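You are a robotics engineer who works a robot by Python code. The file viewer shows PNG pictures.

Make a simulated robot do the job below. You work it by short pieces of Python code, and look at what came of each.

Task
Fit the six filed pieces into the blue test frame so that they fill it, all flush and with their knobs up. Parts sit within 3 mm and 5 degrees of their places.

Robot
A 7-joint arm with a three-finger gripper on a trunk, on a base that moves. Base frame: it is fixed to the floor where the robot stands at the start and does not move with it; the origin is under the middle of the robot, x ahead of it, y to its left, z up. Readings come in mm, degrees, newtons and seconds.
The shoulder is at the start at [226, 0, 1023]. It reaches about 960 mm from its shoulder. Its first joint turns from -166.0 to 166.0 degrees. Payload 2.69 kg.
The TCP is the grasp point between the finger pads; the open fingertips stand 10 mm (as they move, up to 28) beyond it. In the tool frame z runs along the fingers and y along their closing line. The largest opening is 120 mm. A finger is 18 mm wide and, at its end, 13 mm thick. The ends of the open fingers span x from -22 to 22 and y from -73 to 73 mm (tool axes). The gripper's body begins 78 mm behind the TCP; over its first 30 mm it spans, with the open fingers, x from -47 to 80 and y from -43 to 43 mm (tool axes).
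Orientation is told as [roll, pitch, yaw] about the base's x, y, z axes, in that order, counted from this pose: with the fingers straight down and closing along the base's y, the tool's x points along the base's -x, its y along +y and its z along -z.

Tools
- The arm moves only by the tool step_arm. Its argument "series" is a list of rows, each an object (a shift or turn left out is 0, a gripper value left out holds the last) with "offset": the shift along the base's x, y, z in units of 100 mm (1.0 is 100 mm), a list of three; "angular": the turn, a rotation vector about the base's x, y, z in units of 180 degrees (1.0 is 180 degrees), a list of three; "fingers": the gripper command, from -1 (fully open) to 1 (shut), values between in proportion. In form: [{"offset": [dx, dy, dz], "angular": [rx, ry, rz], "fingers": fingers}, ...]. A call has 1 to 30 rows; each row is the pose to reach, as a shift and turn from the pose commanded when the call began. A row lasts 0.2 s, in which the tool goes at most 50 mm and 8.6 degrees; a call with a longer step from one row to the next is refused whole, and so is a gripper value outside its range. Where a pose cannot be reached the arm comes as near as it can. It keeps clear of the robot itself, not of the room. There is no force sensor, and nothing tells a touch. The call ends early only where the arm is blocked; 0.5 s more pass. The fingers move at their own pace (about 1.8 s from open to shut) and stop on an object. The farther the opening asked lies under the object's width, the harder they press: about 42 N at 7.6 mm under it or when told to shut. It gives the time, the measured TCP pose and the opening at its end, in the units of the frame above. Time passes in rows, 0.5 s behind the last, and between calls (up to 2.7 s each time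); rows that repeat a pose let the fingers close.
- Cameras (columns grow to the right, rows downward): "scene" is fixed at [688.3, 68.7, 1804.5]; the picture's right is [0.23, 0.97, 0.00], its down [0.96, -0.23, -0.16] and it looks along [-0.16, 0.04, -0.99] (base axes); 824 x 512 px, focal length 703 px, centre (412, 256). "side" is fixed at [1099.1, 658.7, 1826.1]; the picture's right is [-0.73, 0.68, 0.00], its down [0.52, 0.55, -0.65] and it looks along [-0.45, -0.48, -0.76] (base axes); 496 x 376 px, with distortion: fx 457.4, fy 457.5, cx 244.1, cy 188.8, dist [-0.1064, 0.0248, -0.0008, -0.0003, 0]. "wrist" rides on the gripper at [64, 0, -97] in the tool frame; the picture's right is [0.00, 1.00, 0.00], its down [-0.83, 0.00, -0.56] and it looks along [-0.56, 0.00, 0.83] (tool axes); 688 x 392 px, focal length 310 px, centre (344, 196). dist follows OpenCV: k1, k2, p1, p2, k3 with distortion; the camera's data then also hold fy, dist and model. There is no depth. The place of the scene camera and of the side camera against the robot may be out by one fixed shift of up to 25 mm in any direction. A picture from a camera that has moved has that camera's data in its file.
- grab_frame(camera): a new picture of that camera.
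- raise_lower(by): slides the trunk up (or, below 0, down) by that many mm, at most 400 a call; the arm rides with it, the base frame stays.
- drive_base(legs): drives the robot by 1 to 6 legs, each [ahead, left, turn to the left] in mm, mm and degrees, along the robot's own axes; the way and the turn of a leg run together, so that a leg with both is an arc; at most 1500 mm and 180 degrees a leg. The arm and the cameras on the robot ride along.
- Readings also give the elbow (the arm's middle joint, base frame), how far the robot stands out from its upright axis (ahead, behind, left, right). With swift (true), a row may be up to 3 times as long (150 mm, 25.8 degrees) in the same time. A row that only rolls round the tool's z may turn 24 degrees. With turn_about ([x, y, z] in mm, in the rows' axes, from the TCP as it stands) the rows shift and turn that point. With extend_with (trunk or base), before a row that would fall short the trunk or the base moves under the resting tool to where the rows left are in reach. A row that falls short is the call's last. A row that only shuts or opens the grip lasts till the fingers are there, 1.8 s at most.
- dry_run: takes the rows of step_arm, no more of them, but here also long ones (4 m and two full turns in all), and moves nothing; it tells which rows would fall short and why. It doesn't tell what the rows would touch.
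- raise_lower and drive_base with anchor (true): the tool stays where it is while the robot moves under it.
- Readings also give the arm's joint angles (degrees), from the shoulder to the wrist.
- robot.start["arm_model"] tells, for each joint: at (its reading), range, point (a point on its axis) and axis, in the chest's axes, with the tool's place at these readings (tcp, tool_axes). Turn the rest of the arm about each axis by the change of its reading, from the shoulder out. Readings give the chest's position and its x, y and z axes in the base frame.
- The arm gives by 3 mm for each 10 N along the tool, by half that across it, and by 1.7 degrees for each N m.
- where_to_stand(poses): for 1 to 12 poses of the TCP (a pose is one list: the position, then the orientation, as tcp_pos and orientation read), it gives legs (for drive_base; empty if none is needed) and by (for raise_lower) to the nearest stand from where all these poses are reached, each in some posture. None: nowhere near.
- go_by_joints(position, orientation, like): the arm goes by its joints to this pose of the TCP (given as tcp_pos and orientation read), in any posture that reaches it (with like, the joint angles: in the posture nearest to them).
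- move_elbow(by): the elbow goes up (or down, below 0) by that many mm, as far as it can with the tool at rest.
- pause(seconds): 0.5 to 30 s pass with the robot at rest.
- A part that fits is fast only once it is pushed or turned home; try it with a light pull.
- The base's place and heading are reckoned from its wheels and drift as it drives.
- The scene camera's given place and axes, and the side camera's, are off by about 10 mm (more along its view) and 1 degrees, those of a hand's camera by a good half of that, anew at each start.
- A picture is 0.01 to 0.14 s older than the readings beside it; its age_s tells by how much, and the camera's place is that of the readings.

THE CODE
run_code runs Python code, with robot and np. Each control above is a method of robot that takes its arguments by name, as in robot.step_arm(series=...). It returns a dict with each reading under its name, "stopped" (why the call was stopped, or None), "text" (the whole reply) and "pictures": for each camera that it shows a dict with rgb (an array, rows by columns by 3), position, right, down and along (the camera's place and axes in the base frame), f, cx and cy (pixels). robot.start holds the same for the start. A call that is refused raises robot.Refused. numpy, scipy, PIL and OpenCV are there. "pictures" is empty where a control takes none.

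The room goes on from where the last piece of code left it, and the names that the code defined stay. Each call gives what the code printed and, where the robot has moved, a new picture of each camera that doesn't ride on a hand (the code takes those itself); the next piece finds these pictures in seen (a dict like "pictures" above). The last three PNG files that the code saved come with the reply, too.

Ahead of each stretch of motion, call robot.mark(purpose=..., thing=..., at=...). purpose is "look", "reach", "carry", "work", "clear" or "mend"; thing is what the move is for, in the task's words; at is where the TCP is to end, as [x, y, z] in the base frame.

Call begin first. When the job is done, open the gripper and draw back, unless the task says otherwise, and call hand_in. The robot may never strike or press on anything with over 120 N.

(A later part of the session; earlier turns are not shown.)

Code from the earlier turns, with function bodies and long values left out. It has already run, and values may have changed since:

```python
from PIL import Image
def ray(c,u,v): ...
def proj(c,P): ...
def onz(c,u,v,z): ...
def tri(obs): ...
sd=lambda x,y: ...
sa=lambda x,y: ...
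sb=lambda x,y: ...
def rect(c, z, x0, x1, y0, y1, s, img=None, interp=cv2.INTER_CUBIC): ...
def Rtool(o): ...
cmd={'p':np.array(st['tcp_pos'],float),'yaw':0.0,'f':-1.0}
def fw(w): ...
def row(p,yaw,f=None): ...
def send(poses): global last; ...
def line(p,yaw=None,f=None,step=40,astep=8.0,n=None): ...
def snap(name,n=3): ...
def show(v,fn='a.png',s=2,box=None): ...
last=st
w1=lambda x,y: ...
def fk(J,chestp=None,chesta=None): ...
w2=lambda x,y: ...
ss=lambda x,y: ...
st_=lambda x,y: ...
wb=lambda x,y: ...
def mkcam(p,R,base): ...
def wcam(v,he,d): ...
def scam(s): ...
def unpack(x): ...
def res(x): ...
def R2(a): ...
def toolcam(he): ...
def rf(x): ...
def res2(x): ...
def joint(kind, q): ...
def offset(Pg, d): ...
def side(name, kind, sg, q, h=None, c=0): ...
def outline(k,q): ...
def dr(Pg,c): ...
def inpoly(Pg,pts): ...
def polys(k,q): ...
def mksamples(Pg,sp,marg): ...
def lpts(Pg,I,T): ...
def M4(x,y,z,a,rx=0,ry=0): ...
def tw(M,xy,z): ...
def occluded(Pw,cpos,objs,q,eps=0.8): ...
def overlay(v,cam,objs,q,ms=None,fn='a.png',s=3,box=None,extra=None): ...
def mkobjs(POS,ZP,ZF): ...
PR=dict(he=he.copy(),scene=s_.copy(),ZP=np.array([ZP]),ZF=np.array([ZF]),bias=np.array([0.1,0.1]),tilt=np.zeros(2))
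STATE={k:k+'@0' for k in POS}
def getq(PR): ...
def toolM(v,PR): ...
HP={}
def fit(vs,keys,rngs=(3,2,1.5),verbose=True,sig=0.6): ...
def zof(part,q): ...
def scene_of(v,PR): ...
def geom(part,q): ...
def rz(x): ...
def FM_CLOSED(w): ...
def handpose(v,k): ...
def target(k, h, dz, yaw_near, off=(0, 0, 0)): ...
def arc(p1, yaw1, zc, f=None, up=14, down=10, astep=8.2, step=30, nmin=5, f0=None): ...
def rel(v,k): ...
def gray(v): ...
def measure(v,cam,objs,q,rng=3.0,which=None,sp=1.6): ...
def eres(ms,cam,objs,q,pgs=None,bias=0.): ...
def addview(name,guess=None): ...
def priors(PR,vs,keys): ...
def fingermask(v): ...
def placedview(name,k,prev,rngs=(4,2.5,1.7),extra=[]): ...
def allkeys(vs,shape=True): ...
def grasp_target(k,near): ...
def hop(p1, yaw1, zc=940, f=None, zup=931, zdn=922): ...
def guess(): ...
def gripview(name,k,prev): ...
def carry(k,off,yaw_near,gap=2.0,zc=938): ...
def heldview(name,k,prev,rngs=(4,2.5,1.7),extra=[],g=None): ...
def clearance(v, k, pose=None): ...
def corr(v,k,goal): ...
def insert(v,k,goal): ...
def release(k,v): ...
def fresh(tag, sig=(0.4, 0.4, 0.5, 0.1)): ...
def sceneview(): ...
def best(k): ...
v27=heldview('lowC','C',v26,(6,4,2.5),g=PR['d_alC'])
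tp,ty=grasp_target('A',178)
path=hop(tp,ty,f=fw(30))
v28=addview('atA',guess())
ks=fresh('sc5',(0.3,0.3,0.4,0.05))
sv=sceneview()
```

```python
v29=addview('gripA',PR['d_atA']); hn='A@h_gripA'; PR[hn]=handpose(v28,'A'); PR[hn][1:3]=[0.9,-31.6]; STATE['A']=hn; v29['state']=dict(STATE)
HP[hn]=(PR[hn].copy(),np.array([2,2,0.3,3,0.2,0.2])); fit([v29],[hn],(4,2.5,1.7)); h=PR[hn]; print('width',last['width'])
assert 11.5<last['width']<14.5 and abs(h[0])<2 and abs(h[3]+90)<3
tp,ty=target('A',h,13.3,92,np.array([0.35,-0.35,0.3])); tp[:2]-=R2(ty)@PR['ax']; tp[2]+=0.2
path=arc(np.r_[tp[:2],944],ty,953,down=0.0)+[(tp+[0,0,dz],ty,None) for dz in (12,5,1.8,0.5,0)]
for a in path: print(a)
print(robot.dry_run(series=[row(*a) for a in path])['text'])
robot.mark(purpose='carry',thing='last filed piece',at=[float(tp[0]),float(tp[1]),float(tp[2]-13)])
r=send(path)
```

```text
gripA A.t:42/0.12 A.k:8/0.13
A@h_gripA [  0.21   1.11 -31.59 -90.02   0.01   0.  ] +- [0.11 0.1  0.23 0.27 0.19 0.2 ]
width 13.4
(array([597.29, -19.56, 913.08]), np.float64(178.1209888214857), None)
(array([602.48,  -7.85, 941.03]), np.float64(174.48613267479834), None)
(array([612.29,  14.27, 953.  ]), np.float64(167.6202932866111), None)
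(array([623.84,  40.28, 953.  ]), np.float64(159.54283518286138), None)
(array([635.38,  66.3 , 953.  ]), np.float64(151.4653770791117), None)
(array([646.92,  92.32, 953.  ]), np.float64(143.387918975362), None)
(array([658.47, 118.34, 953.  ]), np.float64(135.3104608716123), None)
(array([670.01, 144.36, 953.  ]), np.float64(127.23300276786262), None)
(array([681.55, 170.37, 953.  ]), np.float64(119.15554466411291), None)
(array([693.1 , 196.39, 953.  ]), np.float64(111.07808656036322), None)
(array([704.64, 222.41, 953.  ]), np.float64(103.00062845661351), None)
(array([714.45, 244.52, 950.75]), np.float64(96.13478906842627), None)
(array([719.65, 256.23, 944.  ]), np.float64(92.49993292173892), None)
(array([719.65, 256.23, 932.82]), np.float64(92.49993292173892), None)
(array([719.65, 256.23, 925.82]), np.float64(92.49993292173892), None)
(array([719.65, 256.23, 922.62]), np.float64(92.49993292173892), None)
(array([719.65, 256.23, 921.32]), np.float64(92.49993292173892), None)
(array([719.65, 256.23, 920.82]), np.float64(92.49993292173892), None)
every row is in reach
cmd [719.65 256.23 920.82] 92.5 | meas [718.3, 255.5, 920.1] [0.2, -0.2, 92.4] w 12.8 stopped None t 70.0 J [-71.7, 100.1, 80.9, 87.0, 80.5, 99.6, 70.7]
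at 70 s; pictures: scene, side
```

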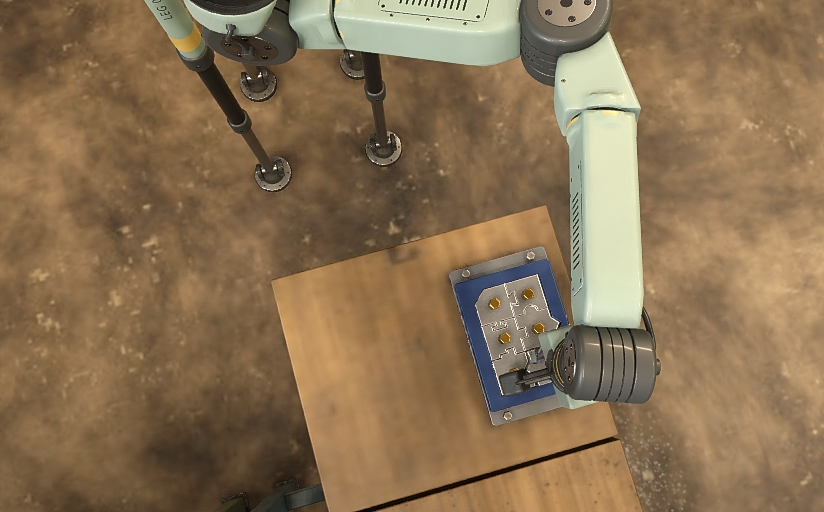

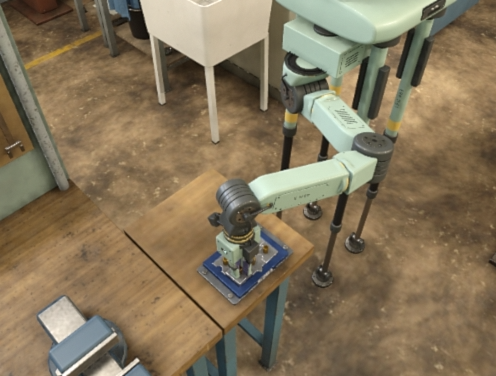

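```python
ks=fresh('hovA',(0.15,0.15,0.3,0.1))
v30=heldview('hovA','A',v29,(6,4,2.5)); fit([v30],ks+['d_hovA',STATE['A']],(2,1.7)); print(rel(v30,'A'),clearance(v30,'A'),best('A'))
overlay(v30,*scene_of(v30,PR),getq(PR),v30['ms'],s=3.5,box=(220,0,688,270))
```

```text
hovA D.t:84/0.27 D.k:17/0.22 F.t:84/0.20 F.k:18/0.10 E.t:70/0.19 E.k:18/0.15 B.t:105/0.14 B.k:16/0.18 C.t:63/0.27 C.k:14/0.09 A.t:43/0.15 A.k:9/0.10 fr.i:1/0.46
d_hovA [-0.18 -0.91 -0.33  0.25  0.21  0.01] +- [0.06 0.09 0.15 0.08 0.07 0.04]
A@h_hovA [  0.43   0.97 -31.62 -88.64   0.03   0.05] +- [0.09 0.11 0.14 0.28 0.28 0.27]
rel [ 0.02  0.35 13.15  1.69  0.21  0.22] d-guess [-0.35  0.32 -0.33  0.25  0.21  0.01]
hovA D.t:83/0.24 D.k:16/0.16 F.t:84/0.15 F.k:18/0.08 E.t:71/0.13 E.k:18/0.10 B.t:104/0.14 B.k:16/0.19 C.t:63/0.12 C.k:15/0.13 A.t:43/0.13 A.k:9/0.04 fr.i:1/0.40
D@f_hovA [-0.19 -0.42  0.1   0.03] +- [0.1  0.09 0.15 0.09]
F@f_hovA [ 0.12 -0.44  0.32  0.05] +- [0.09 0.09 0.14 0.09]
E@f_hovA [ 0.55 -0.21  0.04  0.05] +- [0.09 0.1  0.13 0.1 ]
B@f_hovA [-0.47 -0.57  0.36  0.07] +- [0.1  0.1  0.16 0.09]
C@f_hovA [-0.35 -0.49  0.21  0.05] +- [0.1  0.09 0.16 0.09]
d_hovA [-0.17 -0.98 -0.09  0.25  0.15 -0.03] +- [0.11 0.13 0.18 0.09 0.08 0.07]
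A@h_hovA [  0.42   0.97 -31.62 -88.67   0.02   0.03] +- [0.09 0.11 0.14 0.28 0.28 0.27]
[ 0.08  0.26 13.38  1.62  0.23  0.15] {'frame': -0.2, 'F': 1.68, 'E': 0.64, 'C': 0.31} (0.5, array([-0.1, -0.1,  0.4]), {'frame': 0.64, 'F': 1.19, 'E': 0.5, 'C': 0.5})
at 70 s; pictures: a.png
```

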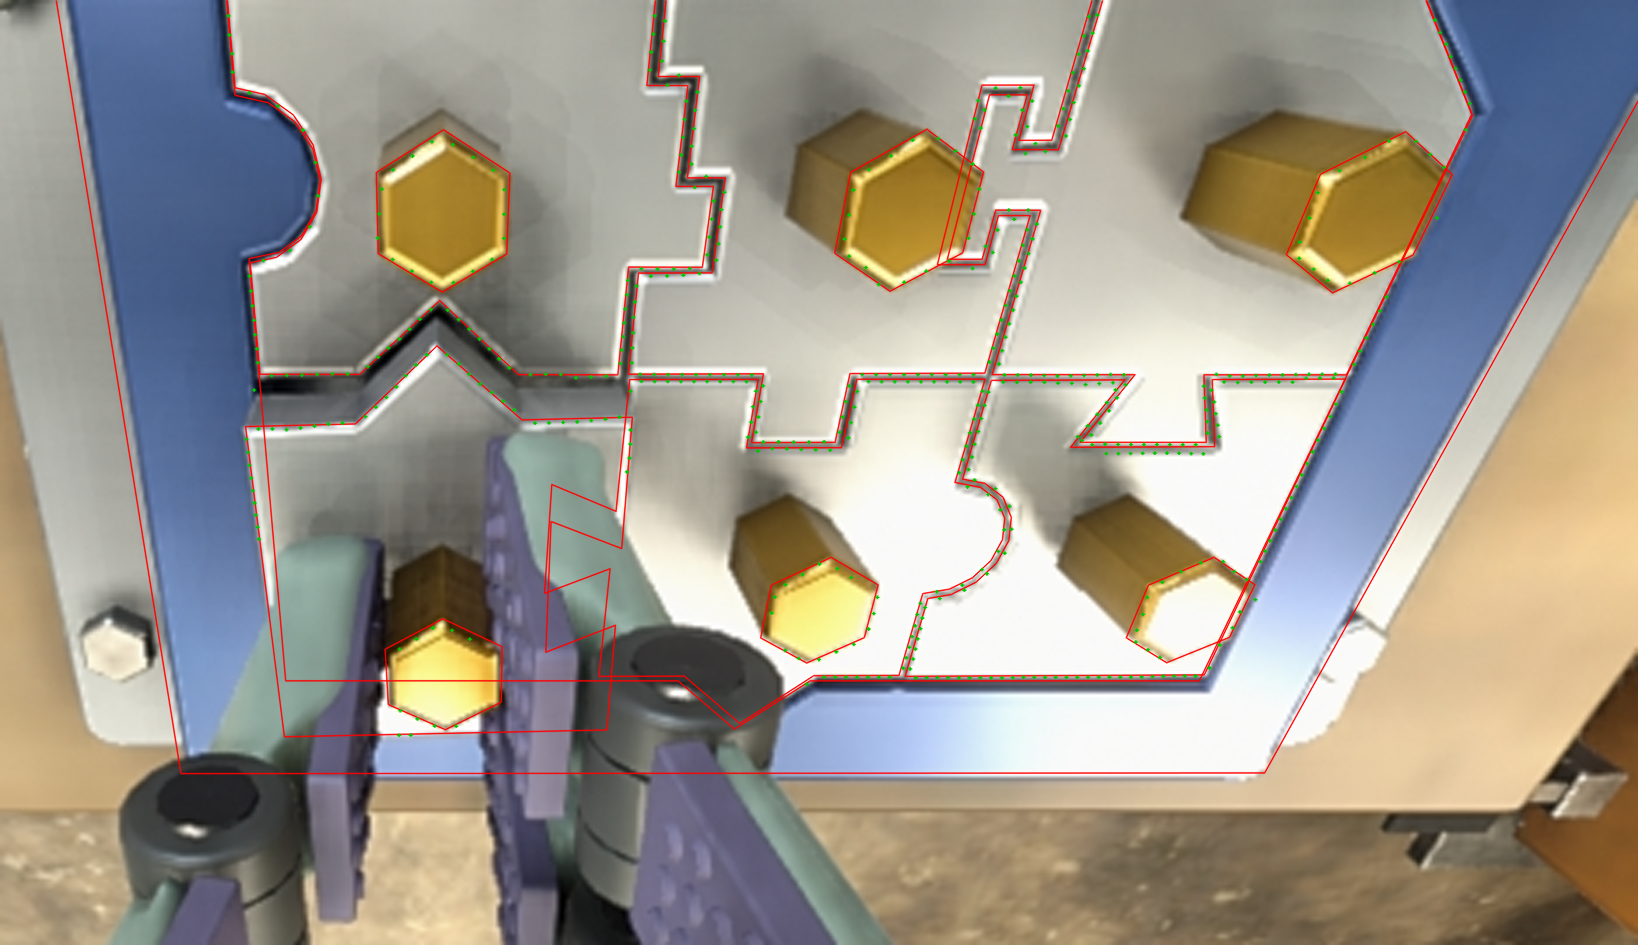

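```python
tp,ty=corr(v30,'A',(0.05,0.15,12.2,0.3)); print(tp-cmd['p'],ty-cmd['yaw'])
robot.mark(purpose='carry',thing='last filed piece',at=[float(tp[0]),float(tp[1]),float(tp[2]-12.3)])
r=send([(tp+[0,0,0.6],ty,None),(tp+[0,0,0.15],ty,None),(tp,ty,None)])
```

```text
[-0.01 -0.13 -1.18] -1.3205751390928242
cmd [719.64 256.1  919.64] 91.18 | meas [717.9, 255.0, 918.9] [0.1, -0.2, 91.4] w 12.8 stopped None t 70.8 J [-71.9, 99.9, 81.0, 87.5, 80.6, 99.5, 71.5]
at 71 s; pictures: scene, side
```

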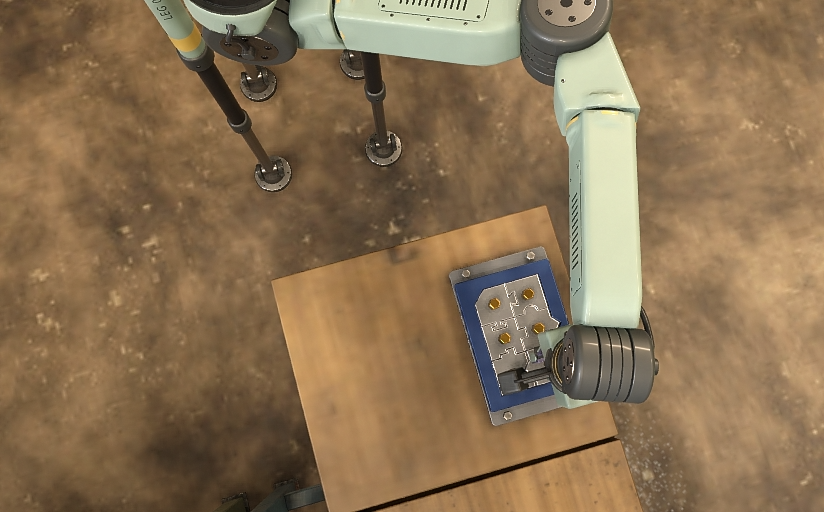

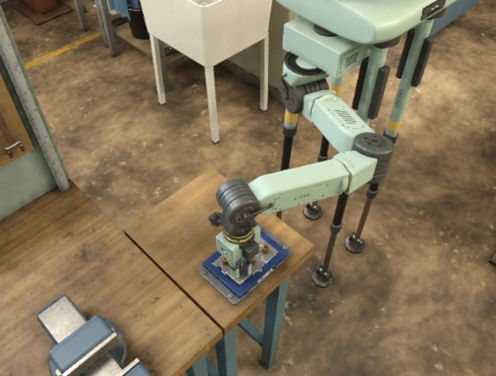

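```python
v31=heldview('alA','A',v30,(4,2.5,1.7),g=PR['d_hovA']); print(clearance(v31,'A'))
overlay(v31,*scene_of(v31,PR),getq(PR),v31['ms'],s=7,box=(250,50,470,240))
```

```text
alA D.t:82/0.21 D.k:16/0.16 F.t:84/0.20 F.k:18/0.12 E.t:71/0.18 E.k:17/0.13 B.t:103/0.15 B.k:15/0.27 C.t:62/0.19 C.k:16/0.15 A.t:43/0.14 A.k:9/0.04
d_alA [-0.76 -1.79  0.    0.24  0.11  0.34] +- [0.06 0.08 0.14 0.07 0.07 0.03]
A@h_alA [  0.42   0.99 -31.65 -88.61   0.03   0.06] +- [0.09 0.11 0.14 0.29 0.28 0.27]
rel [-0.56 -0.64 12.26  0.73  0.18  0.13] d-guess [-0.91 -0.56  0.    0.24  0.11  0.34]
{'frame': 0.97, 'F': 0.54, 'E': -0.16, 'C': 0.36}
at 71 s; pictures: a.png
```

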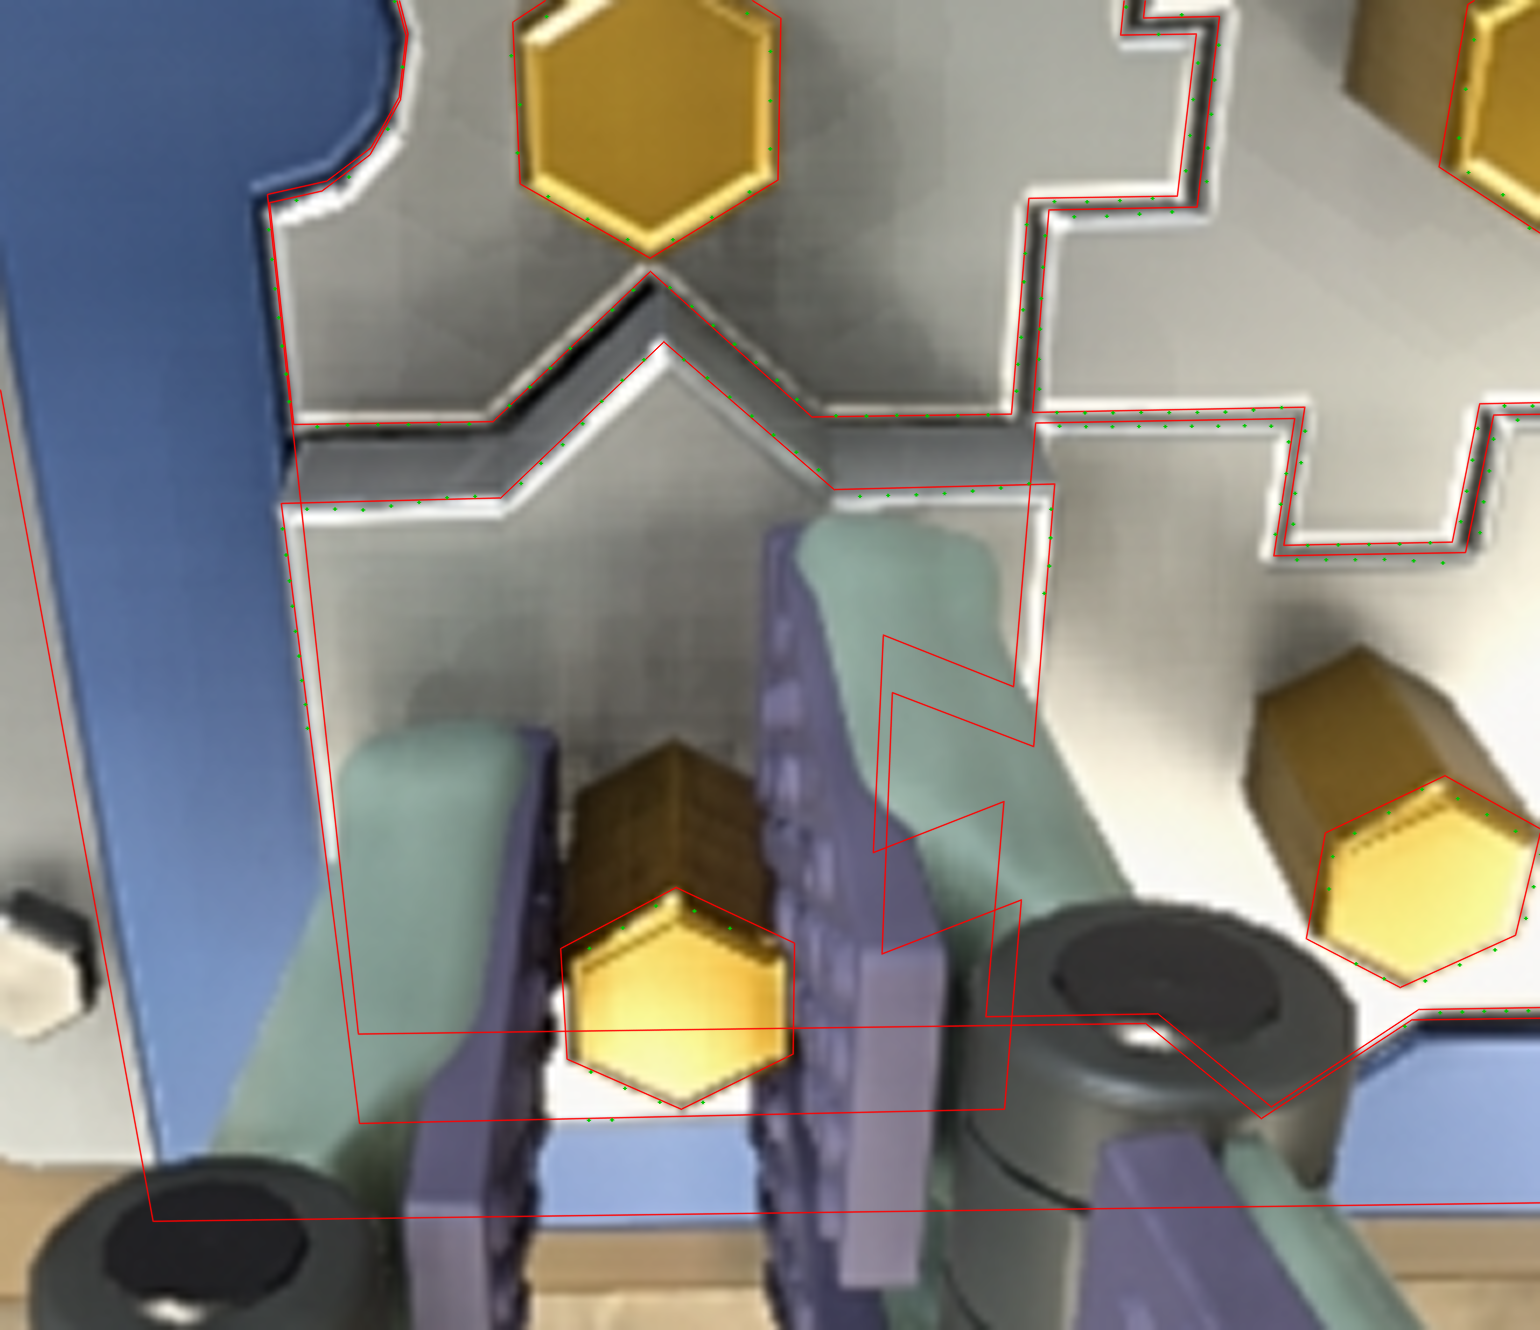

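```python
tp,ty=corr(v31,'A',(-0.16,-0.28,-0.3,0.45)); z0=cmd['p'][2]; H=z0-tp[2]; print(tp-cmd['p'],ty-cmd['yaw'])
path=[(np.r_[tp[:2],z0-dz],ty,None) for dz in (0.3,0.9,2.0,4.0,H-4.5,H-1.3,H)]
robot.mark(purpose='carry',thing='last filed piece',at=[float(x) for x in tp])
r=send(path)
```

```text
[  0.39   0.37 -12.56] -0.2774992494950368
cmd [720.03 256.47 907.07] 90.9 | meas [718.4, 255.7, 907.5] [0.0, -0.2, 90.7] w 12.8 stopped None t 72.4 J [-72.0, 99.0, 81.7, 87.8, 81.4, 98.6, 72.0]
at 72 s; pictures: scene, side
```

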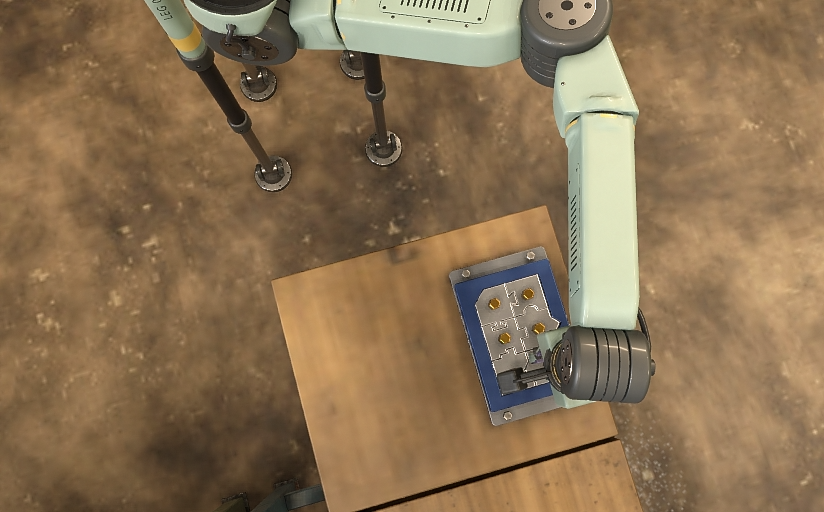

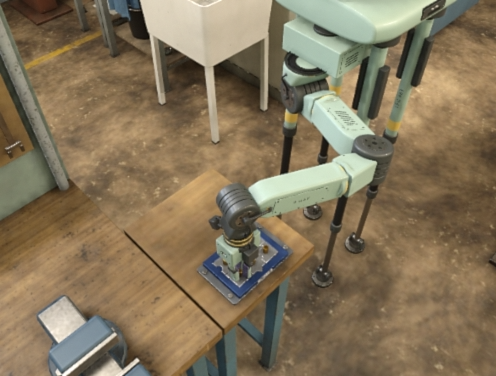

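```python
ks=fresh('lowA',(0.3,0.3,0.3,0.1))
v32=heldview('lowA','A',v31,(6,4,2.5),g=PR['d_alA']); fit([v32],ks+['d_lowA',STATE['A']],(2,1.7)); print(rel(v32,'A'),clearance(v32,'A'))
show(v32,'b.png',3.5,(220,0,688,270))
```

```text
lowA D.t:78/0.22 D.k:18/0.24 F.t:80/0.18 F.k:18/0.08 E.t:69/0.17 E.k:18/0.12 B.t:98/0.20 B.k:16/0.20 C.t:70/0.36 C.k:16/0.17 A.t:43/0.15 A.k:10/0.08 fr.i:6/0.58
d_lowA [-0.26 -1.44  0.69  0.25  0.06  0.06] +- [0.05 0.07 0.13 0.07 0.06 0.03]
A@h_lowA [  0.49   0.91 -31.66 -88.47   0.05   0.03] +- [0.09 0.11 0.14 0.28 0.28 0.26]
rel [0.47 0.13 0.37 0.3  0.23 0.1 ] d-guess [-0.4  -0.2   0.69  0.25  0.06  0.06]
lowA D.t:78/0.16 D.k:15/0.21 F.t:80/0.13 F.k:17/0.08 E.t:69/0.19 E.k:17/0.07 B.t:95/0.16 B.k:18/0.22 C.t:70/0.21 C.k:18/0.12 A.t:43/0.16 A.k:10/0.06 fr.i:3/0.47
D@f_lowA [-0.14 -0.46  0.09  0.05] +- [0.15 0.15 0.15 0.09]
F@f_lowA [-0.01 -0.47  0.14  0.05] +- [0.14 0.14 0.14 0.09]
E@f_lowA [ 0.44 -0.39 -0.07  0.06] +- [0.15 0.16 0.14 0.09]
B@f_lowA [-0.44 -0.46  0.24  0.03] +- [0.16 0.16 0.17 0.09]
C@f_lowA [-0.24 -0.32  0.46  0.05] +- [0.15 0.15 0.17 0.09]
d_lowA [-0.29 -1.6   0.75  0.28  0.01 -0.06] +- [0.15 0.17 0.16 0.09 0.08 0.09]
A@h_lowA [  0.48   0.91 -31.67 -88.48   0.05   0.01] +- [0.09 0.11 0.14 0.28 0.28 0.26]
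[ 0.47 -0.02  0.42  0.18  0.28  0.04] {'frame': 0.15, 'F': 1.77, 'E': 0.98, 'C': 0.46}
at 72 s; pictures: b.png
```

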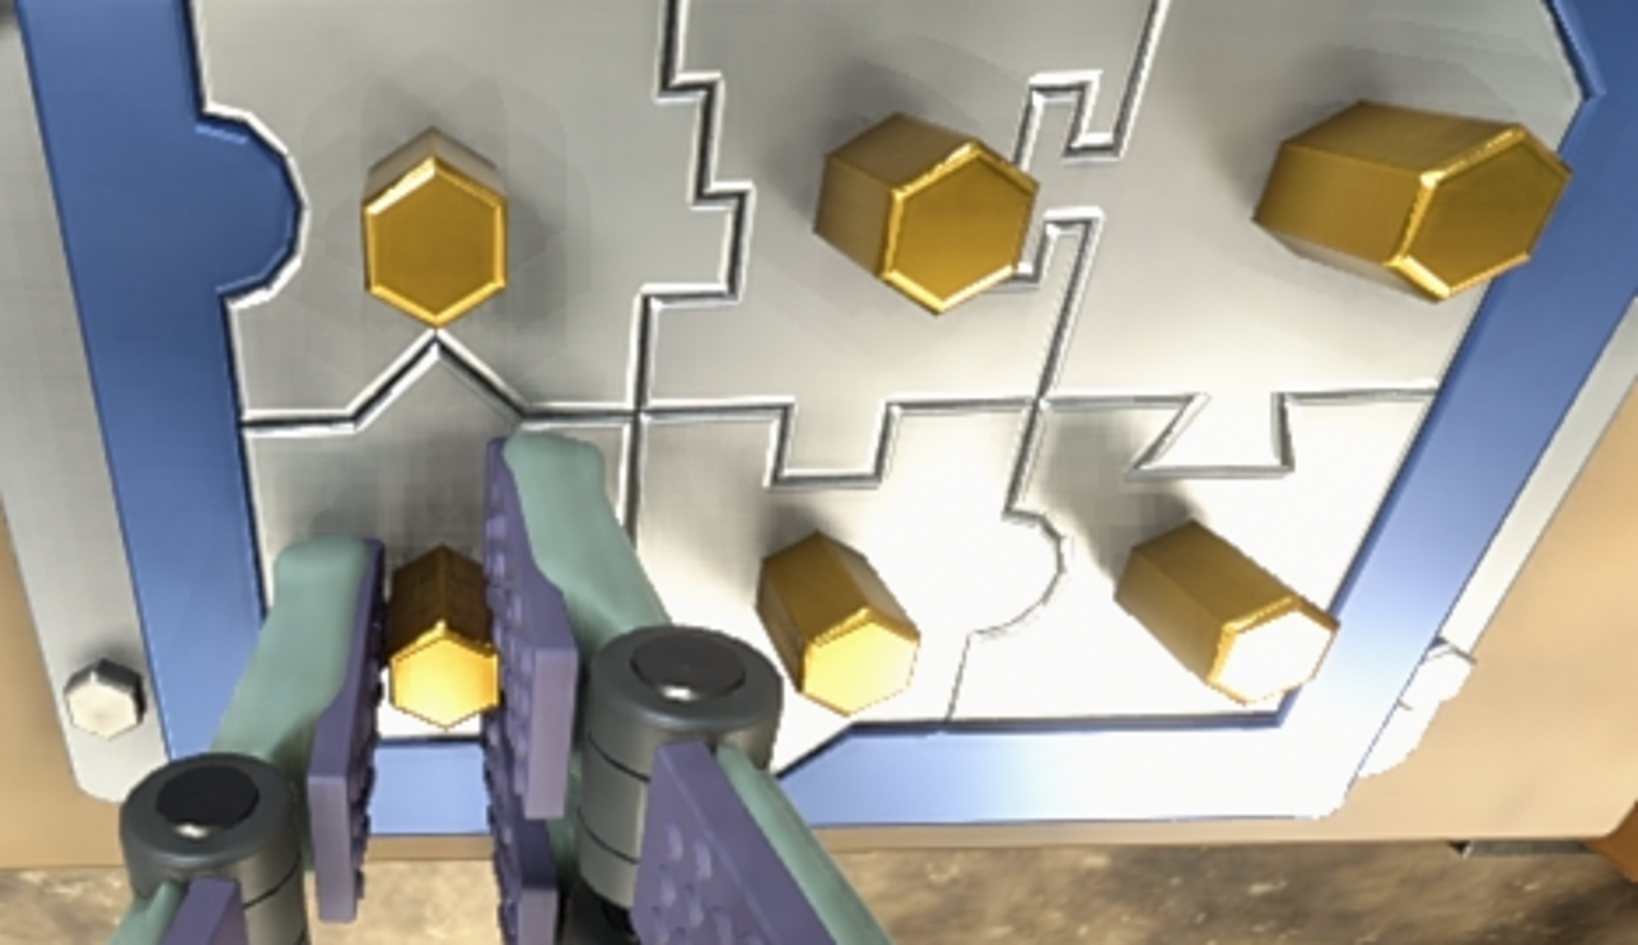

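```python
release('A',v32)
p0=cmd['p'].copy(); y0=cmd['yaw']; end=p0+[-10,10,125]
path=[(p0+[0,0,9],y0,None),(p0+[0,0,25],y0,None),(p0+[-1,1,48],y0,fw(60)),(p0+[-4,4,75],y0,-1.0),(p0+[-7,7,100],y0,-1.0),(p0+[-9,9,117],y0,-1.0),(end,y0,-1.0)]
print(robot.dry_run(series=[row(*a) for a in path])['text'])
robot.mark(purpose='clear',thing='last filed piece',at=[float(x) for x in end])
r=send([(p0,y0,fw(25))])
r=send(path)
```

```text
every row is in reach
cmd [720.03 256.47 907.07] 90.9 | meas [719.2, 255.1, 908.2] [-0.1, -0.1, 90.7] w 25.0 stopped None t 72.9 J [-72.0, 99.0, 81.7, 87.7, 81.4, 98.6, 72.1]
cmd [ 710.03  266.47 1032.07] 90.9 | meas [709.1, 265.6, 1032.3] [-0.3, 0.1, 90.9] w 119.3 stopped None t 74.7 J [-70.6, 108.4, 74.4, 78.3, 74.3, 108.1, 76.3]
at 75 s; pictures: scene, side
```

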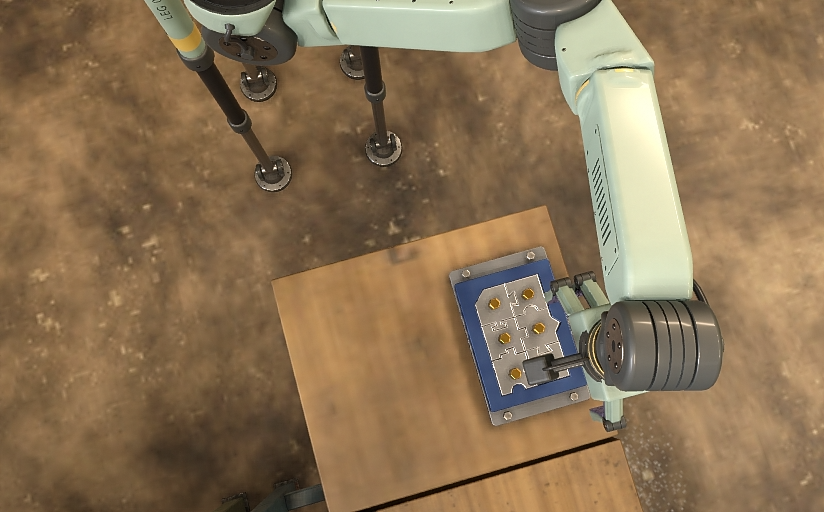

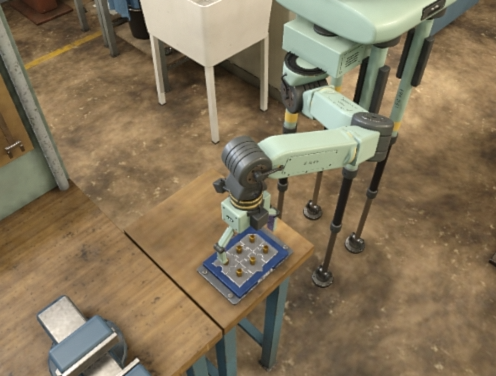

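```python
ks=fresh('end',(0.6,0.6,1.0,1.0))
v33=addview('end',guess()); v33['w']=120; fit([v33],['d_end'],(5,3),verbose=False)
sv=sceneview()
fit([v33,sv],ks+['d_end'],(2,1.5))
show(sv,'a.png',6,(440,235,605,435)); show(v33,'b.png',2)
Image.fromarray(robot.grab_frame(camera='side')['pictures']['side']['rgb'][190:320,180:320]).resize((1120,1040),Image.BICUBIC).save('c.png')
```

```text
end D.t:72/0.11 D.k:10/0.08 F.t:67/0.18 F.k:10/0.08 E.t:55/0.12 E.k:12/0.10 B.t:111/0.09 B.k:18/0.13 C.t:121/0.14 C.k:17/0.09 A.t:118/0.10 A.k:18/0.14
scene D.t:125/0.20 D.k:18/0.12 F.t:123/0.22 F.k:18/0.14 E.t:89/0.12 E.k:18/0.09 B.t:113/0.22 B.k:17/0.38 C.t:118/0.32 C.k:18/0.14 A.t:102/0.18 A.k:6/0.40
D@f_end [-0.21 -0.49 -0.12  0.07] +- [0.13 0.12 0.24 0.56]
F@f_end [-0.1  -0.55  0.02 -1.  ] +- [0.13 0.12 0.24 0.69]
E@f_end [ 0.64 -0.36  0.13 -0.65] +- [0.1  0.13 0.21 0.71]
B@f_end [-0.51 -0.51  0.08 -0.16] +- [0.13 0.14 0.2  0.52]
C@f_end [-0.61 -0.05  0.59 -0.8 ] +- [0.1  0.13 0.18 0.55]
A@f_end [-0.24  0.33  0.16 -0.38] +- [0.09 0.14 0.19 0.55]
d_end [-0.51 -0.83  0.93 -0.1  -0.23 -0.04] +- [0.31 0.33 0.37 0.12 0.11 0.07]
at 75 s; pictures: a.png, b.png, c.png
```

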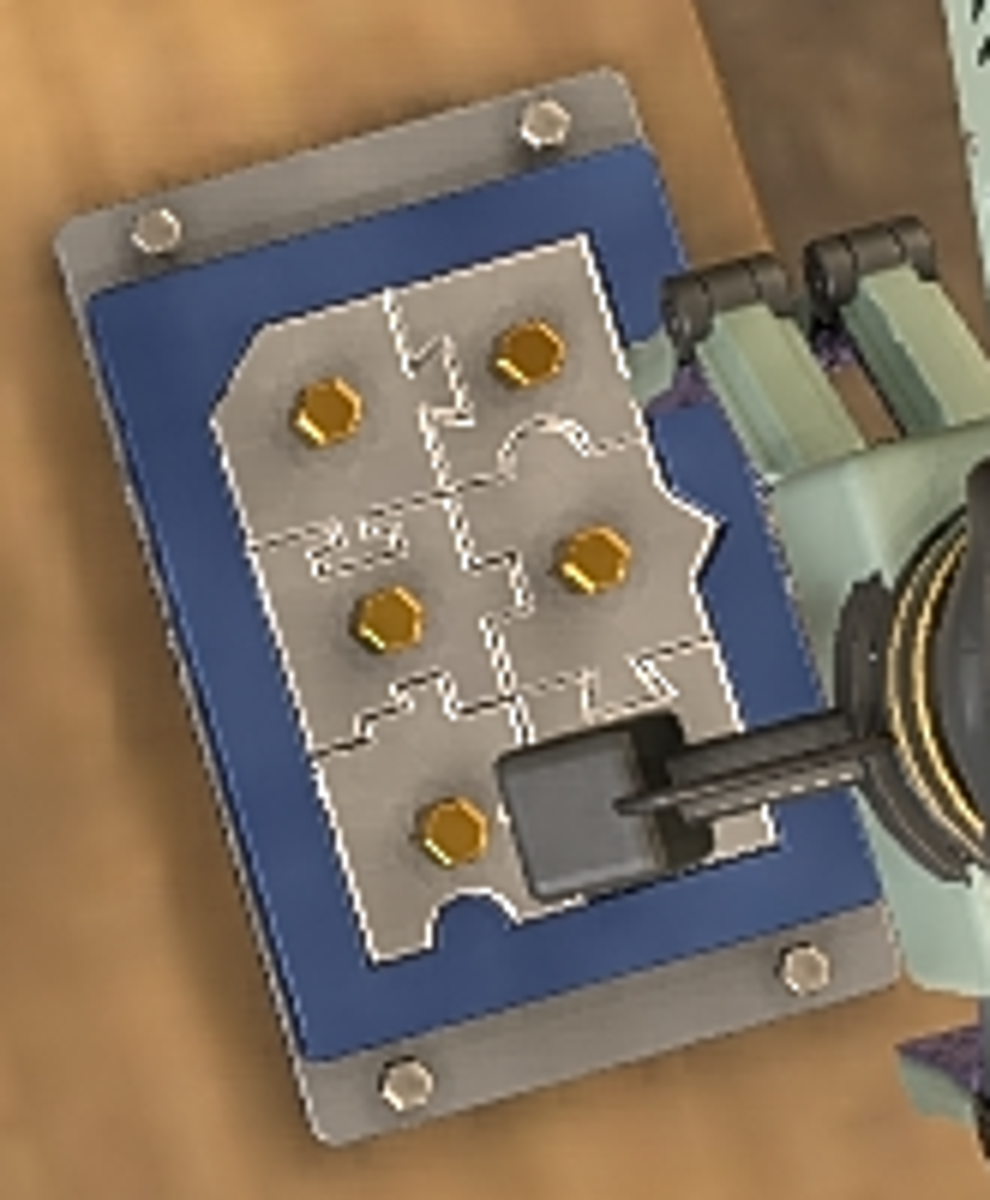

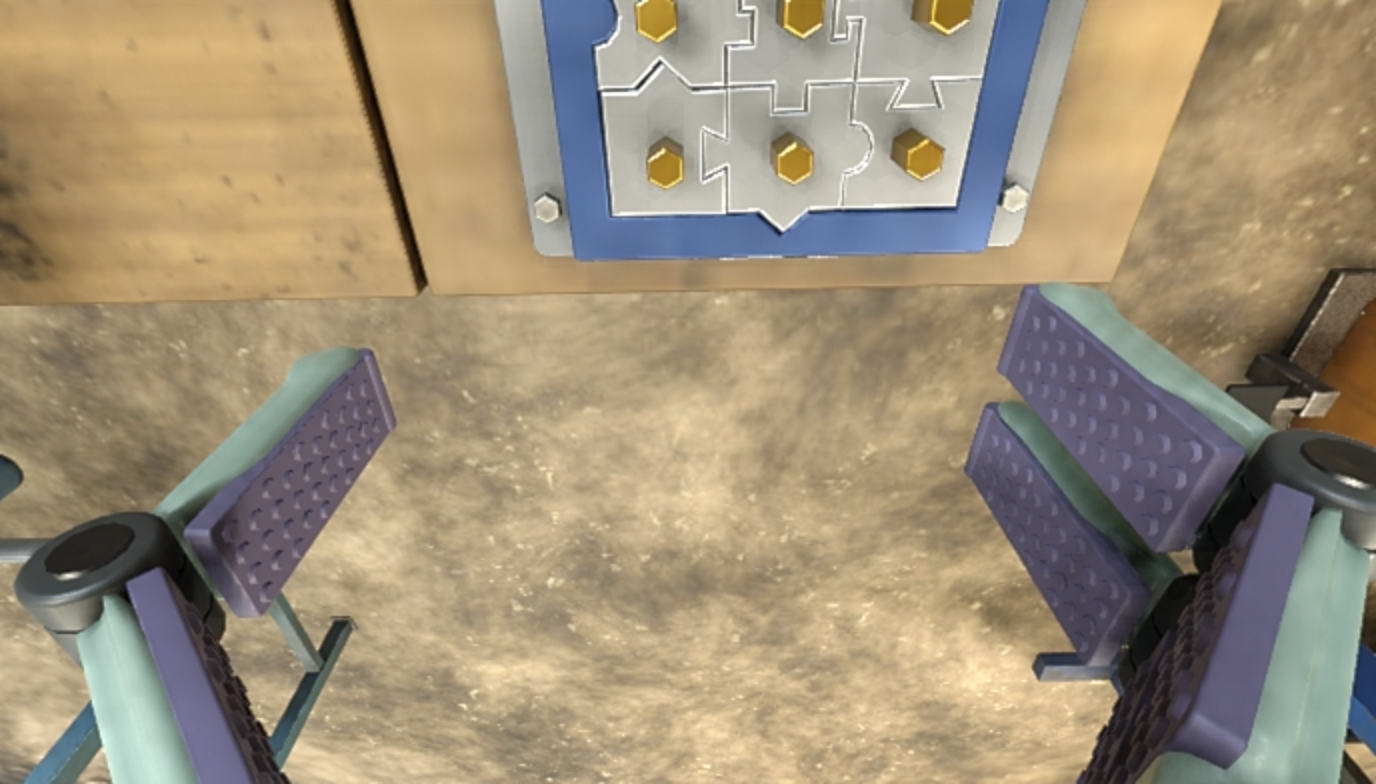

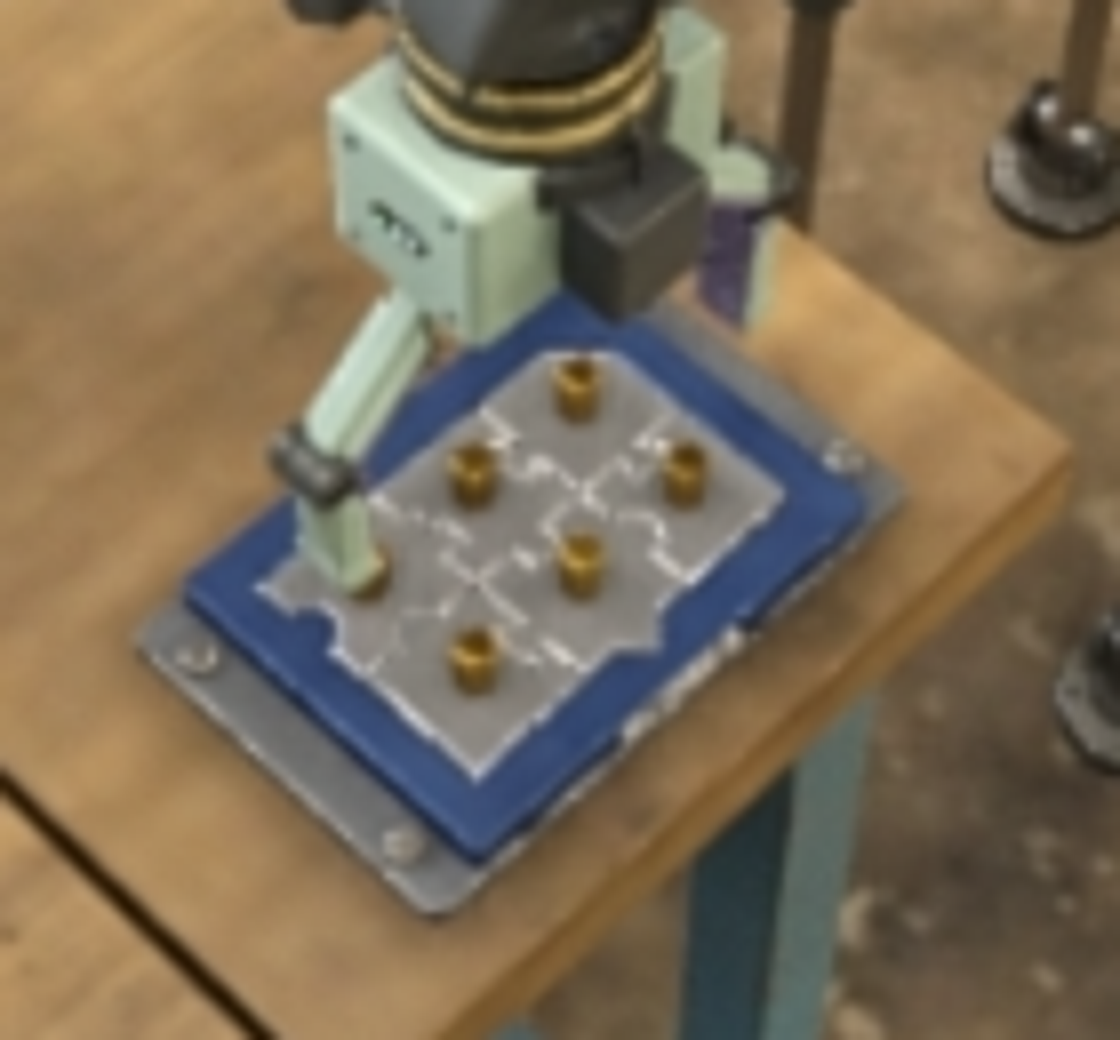

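Request:
hand_in()

```text
Handed in.
```

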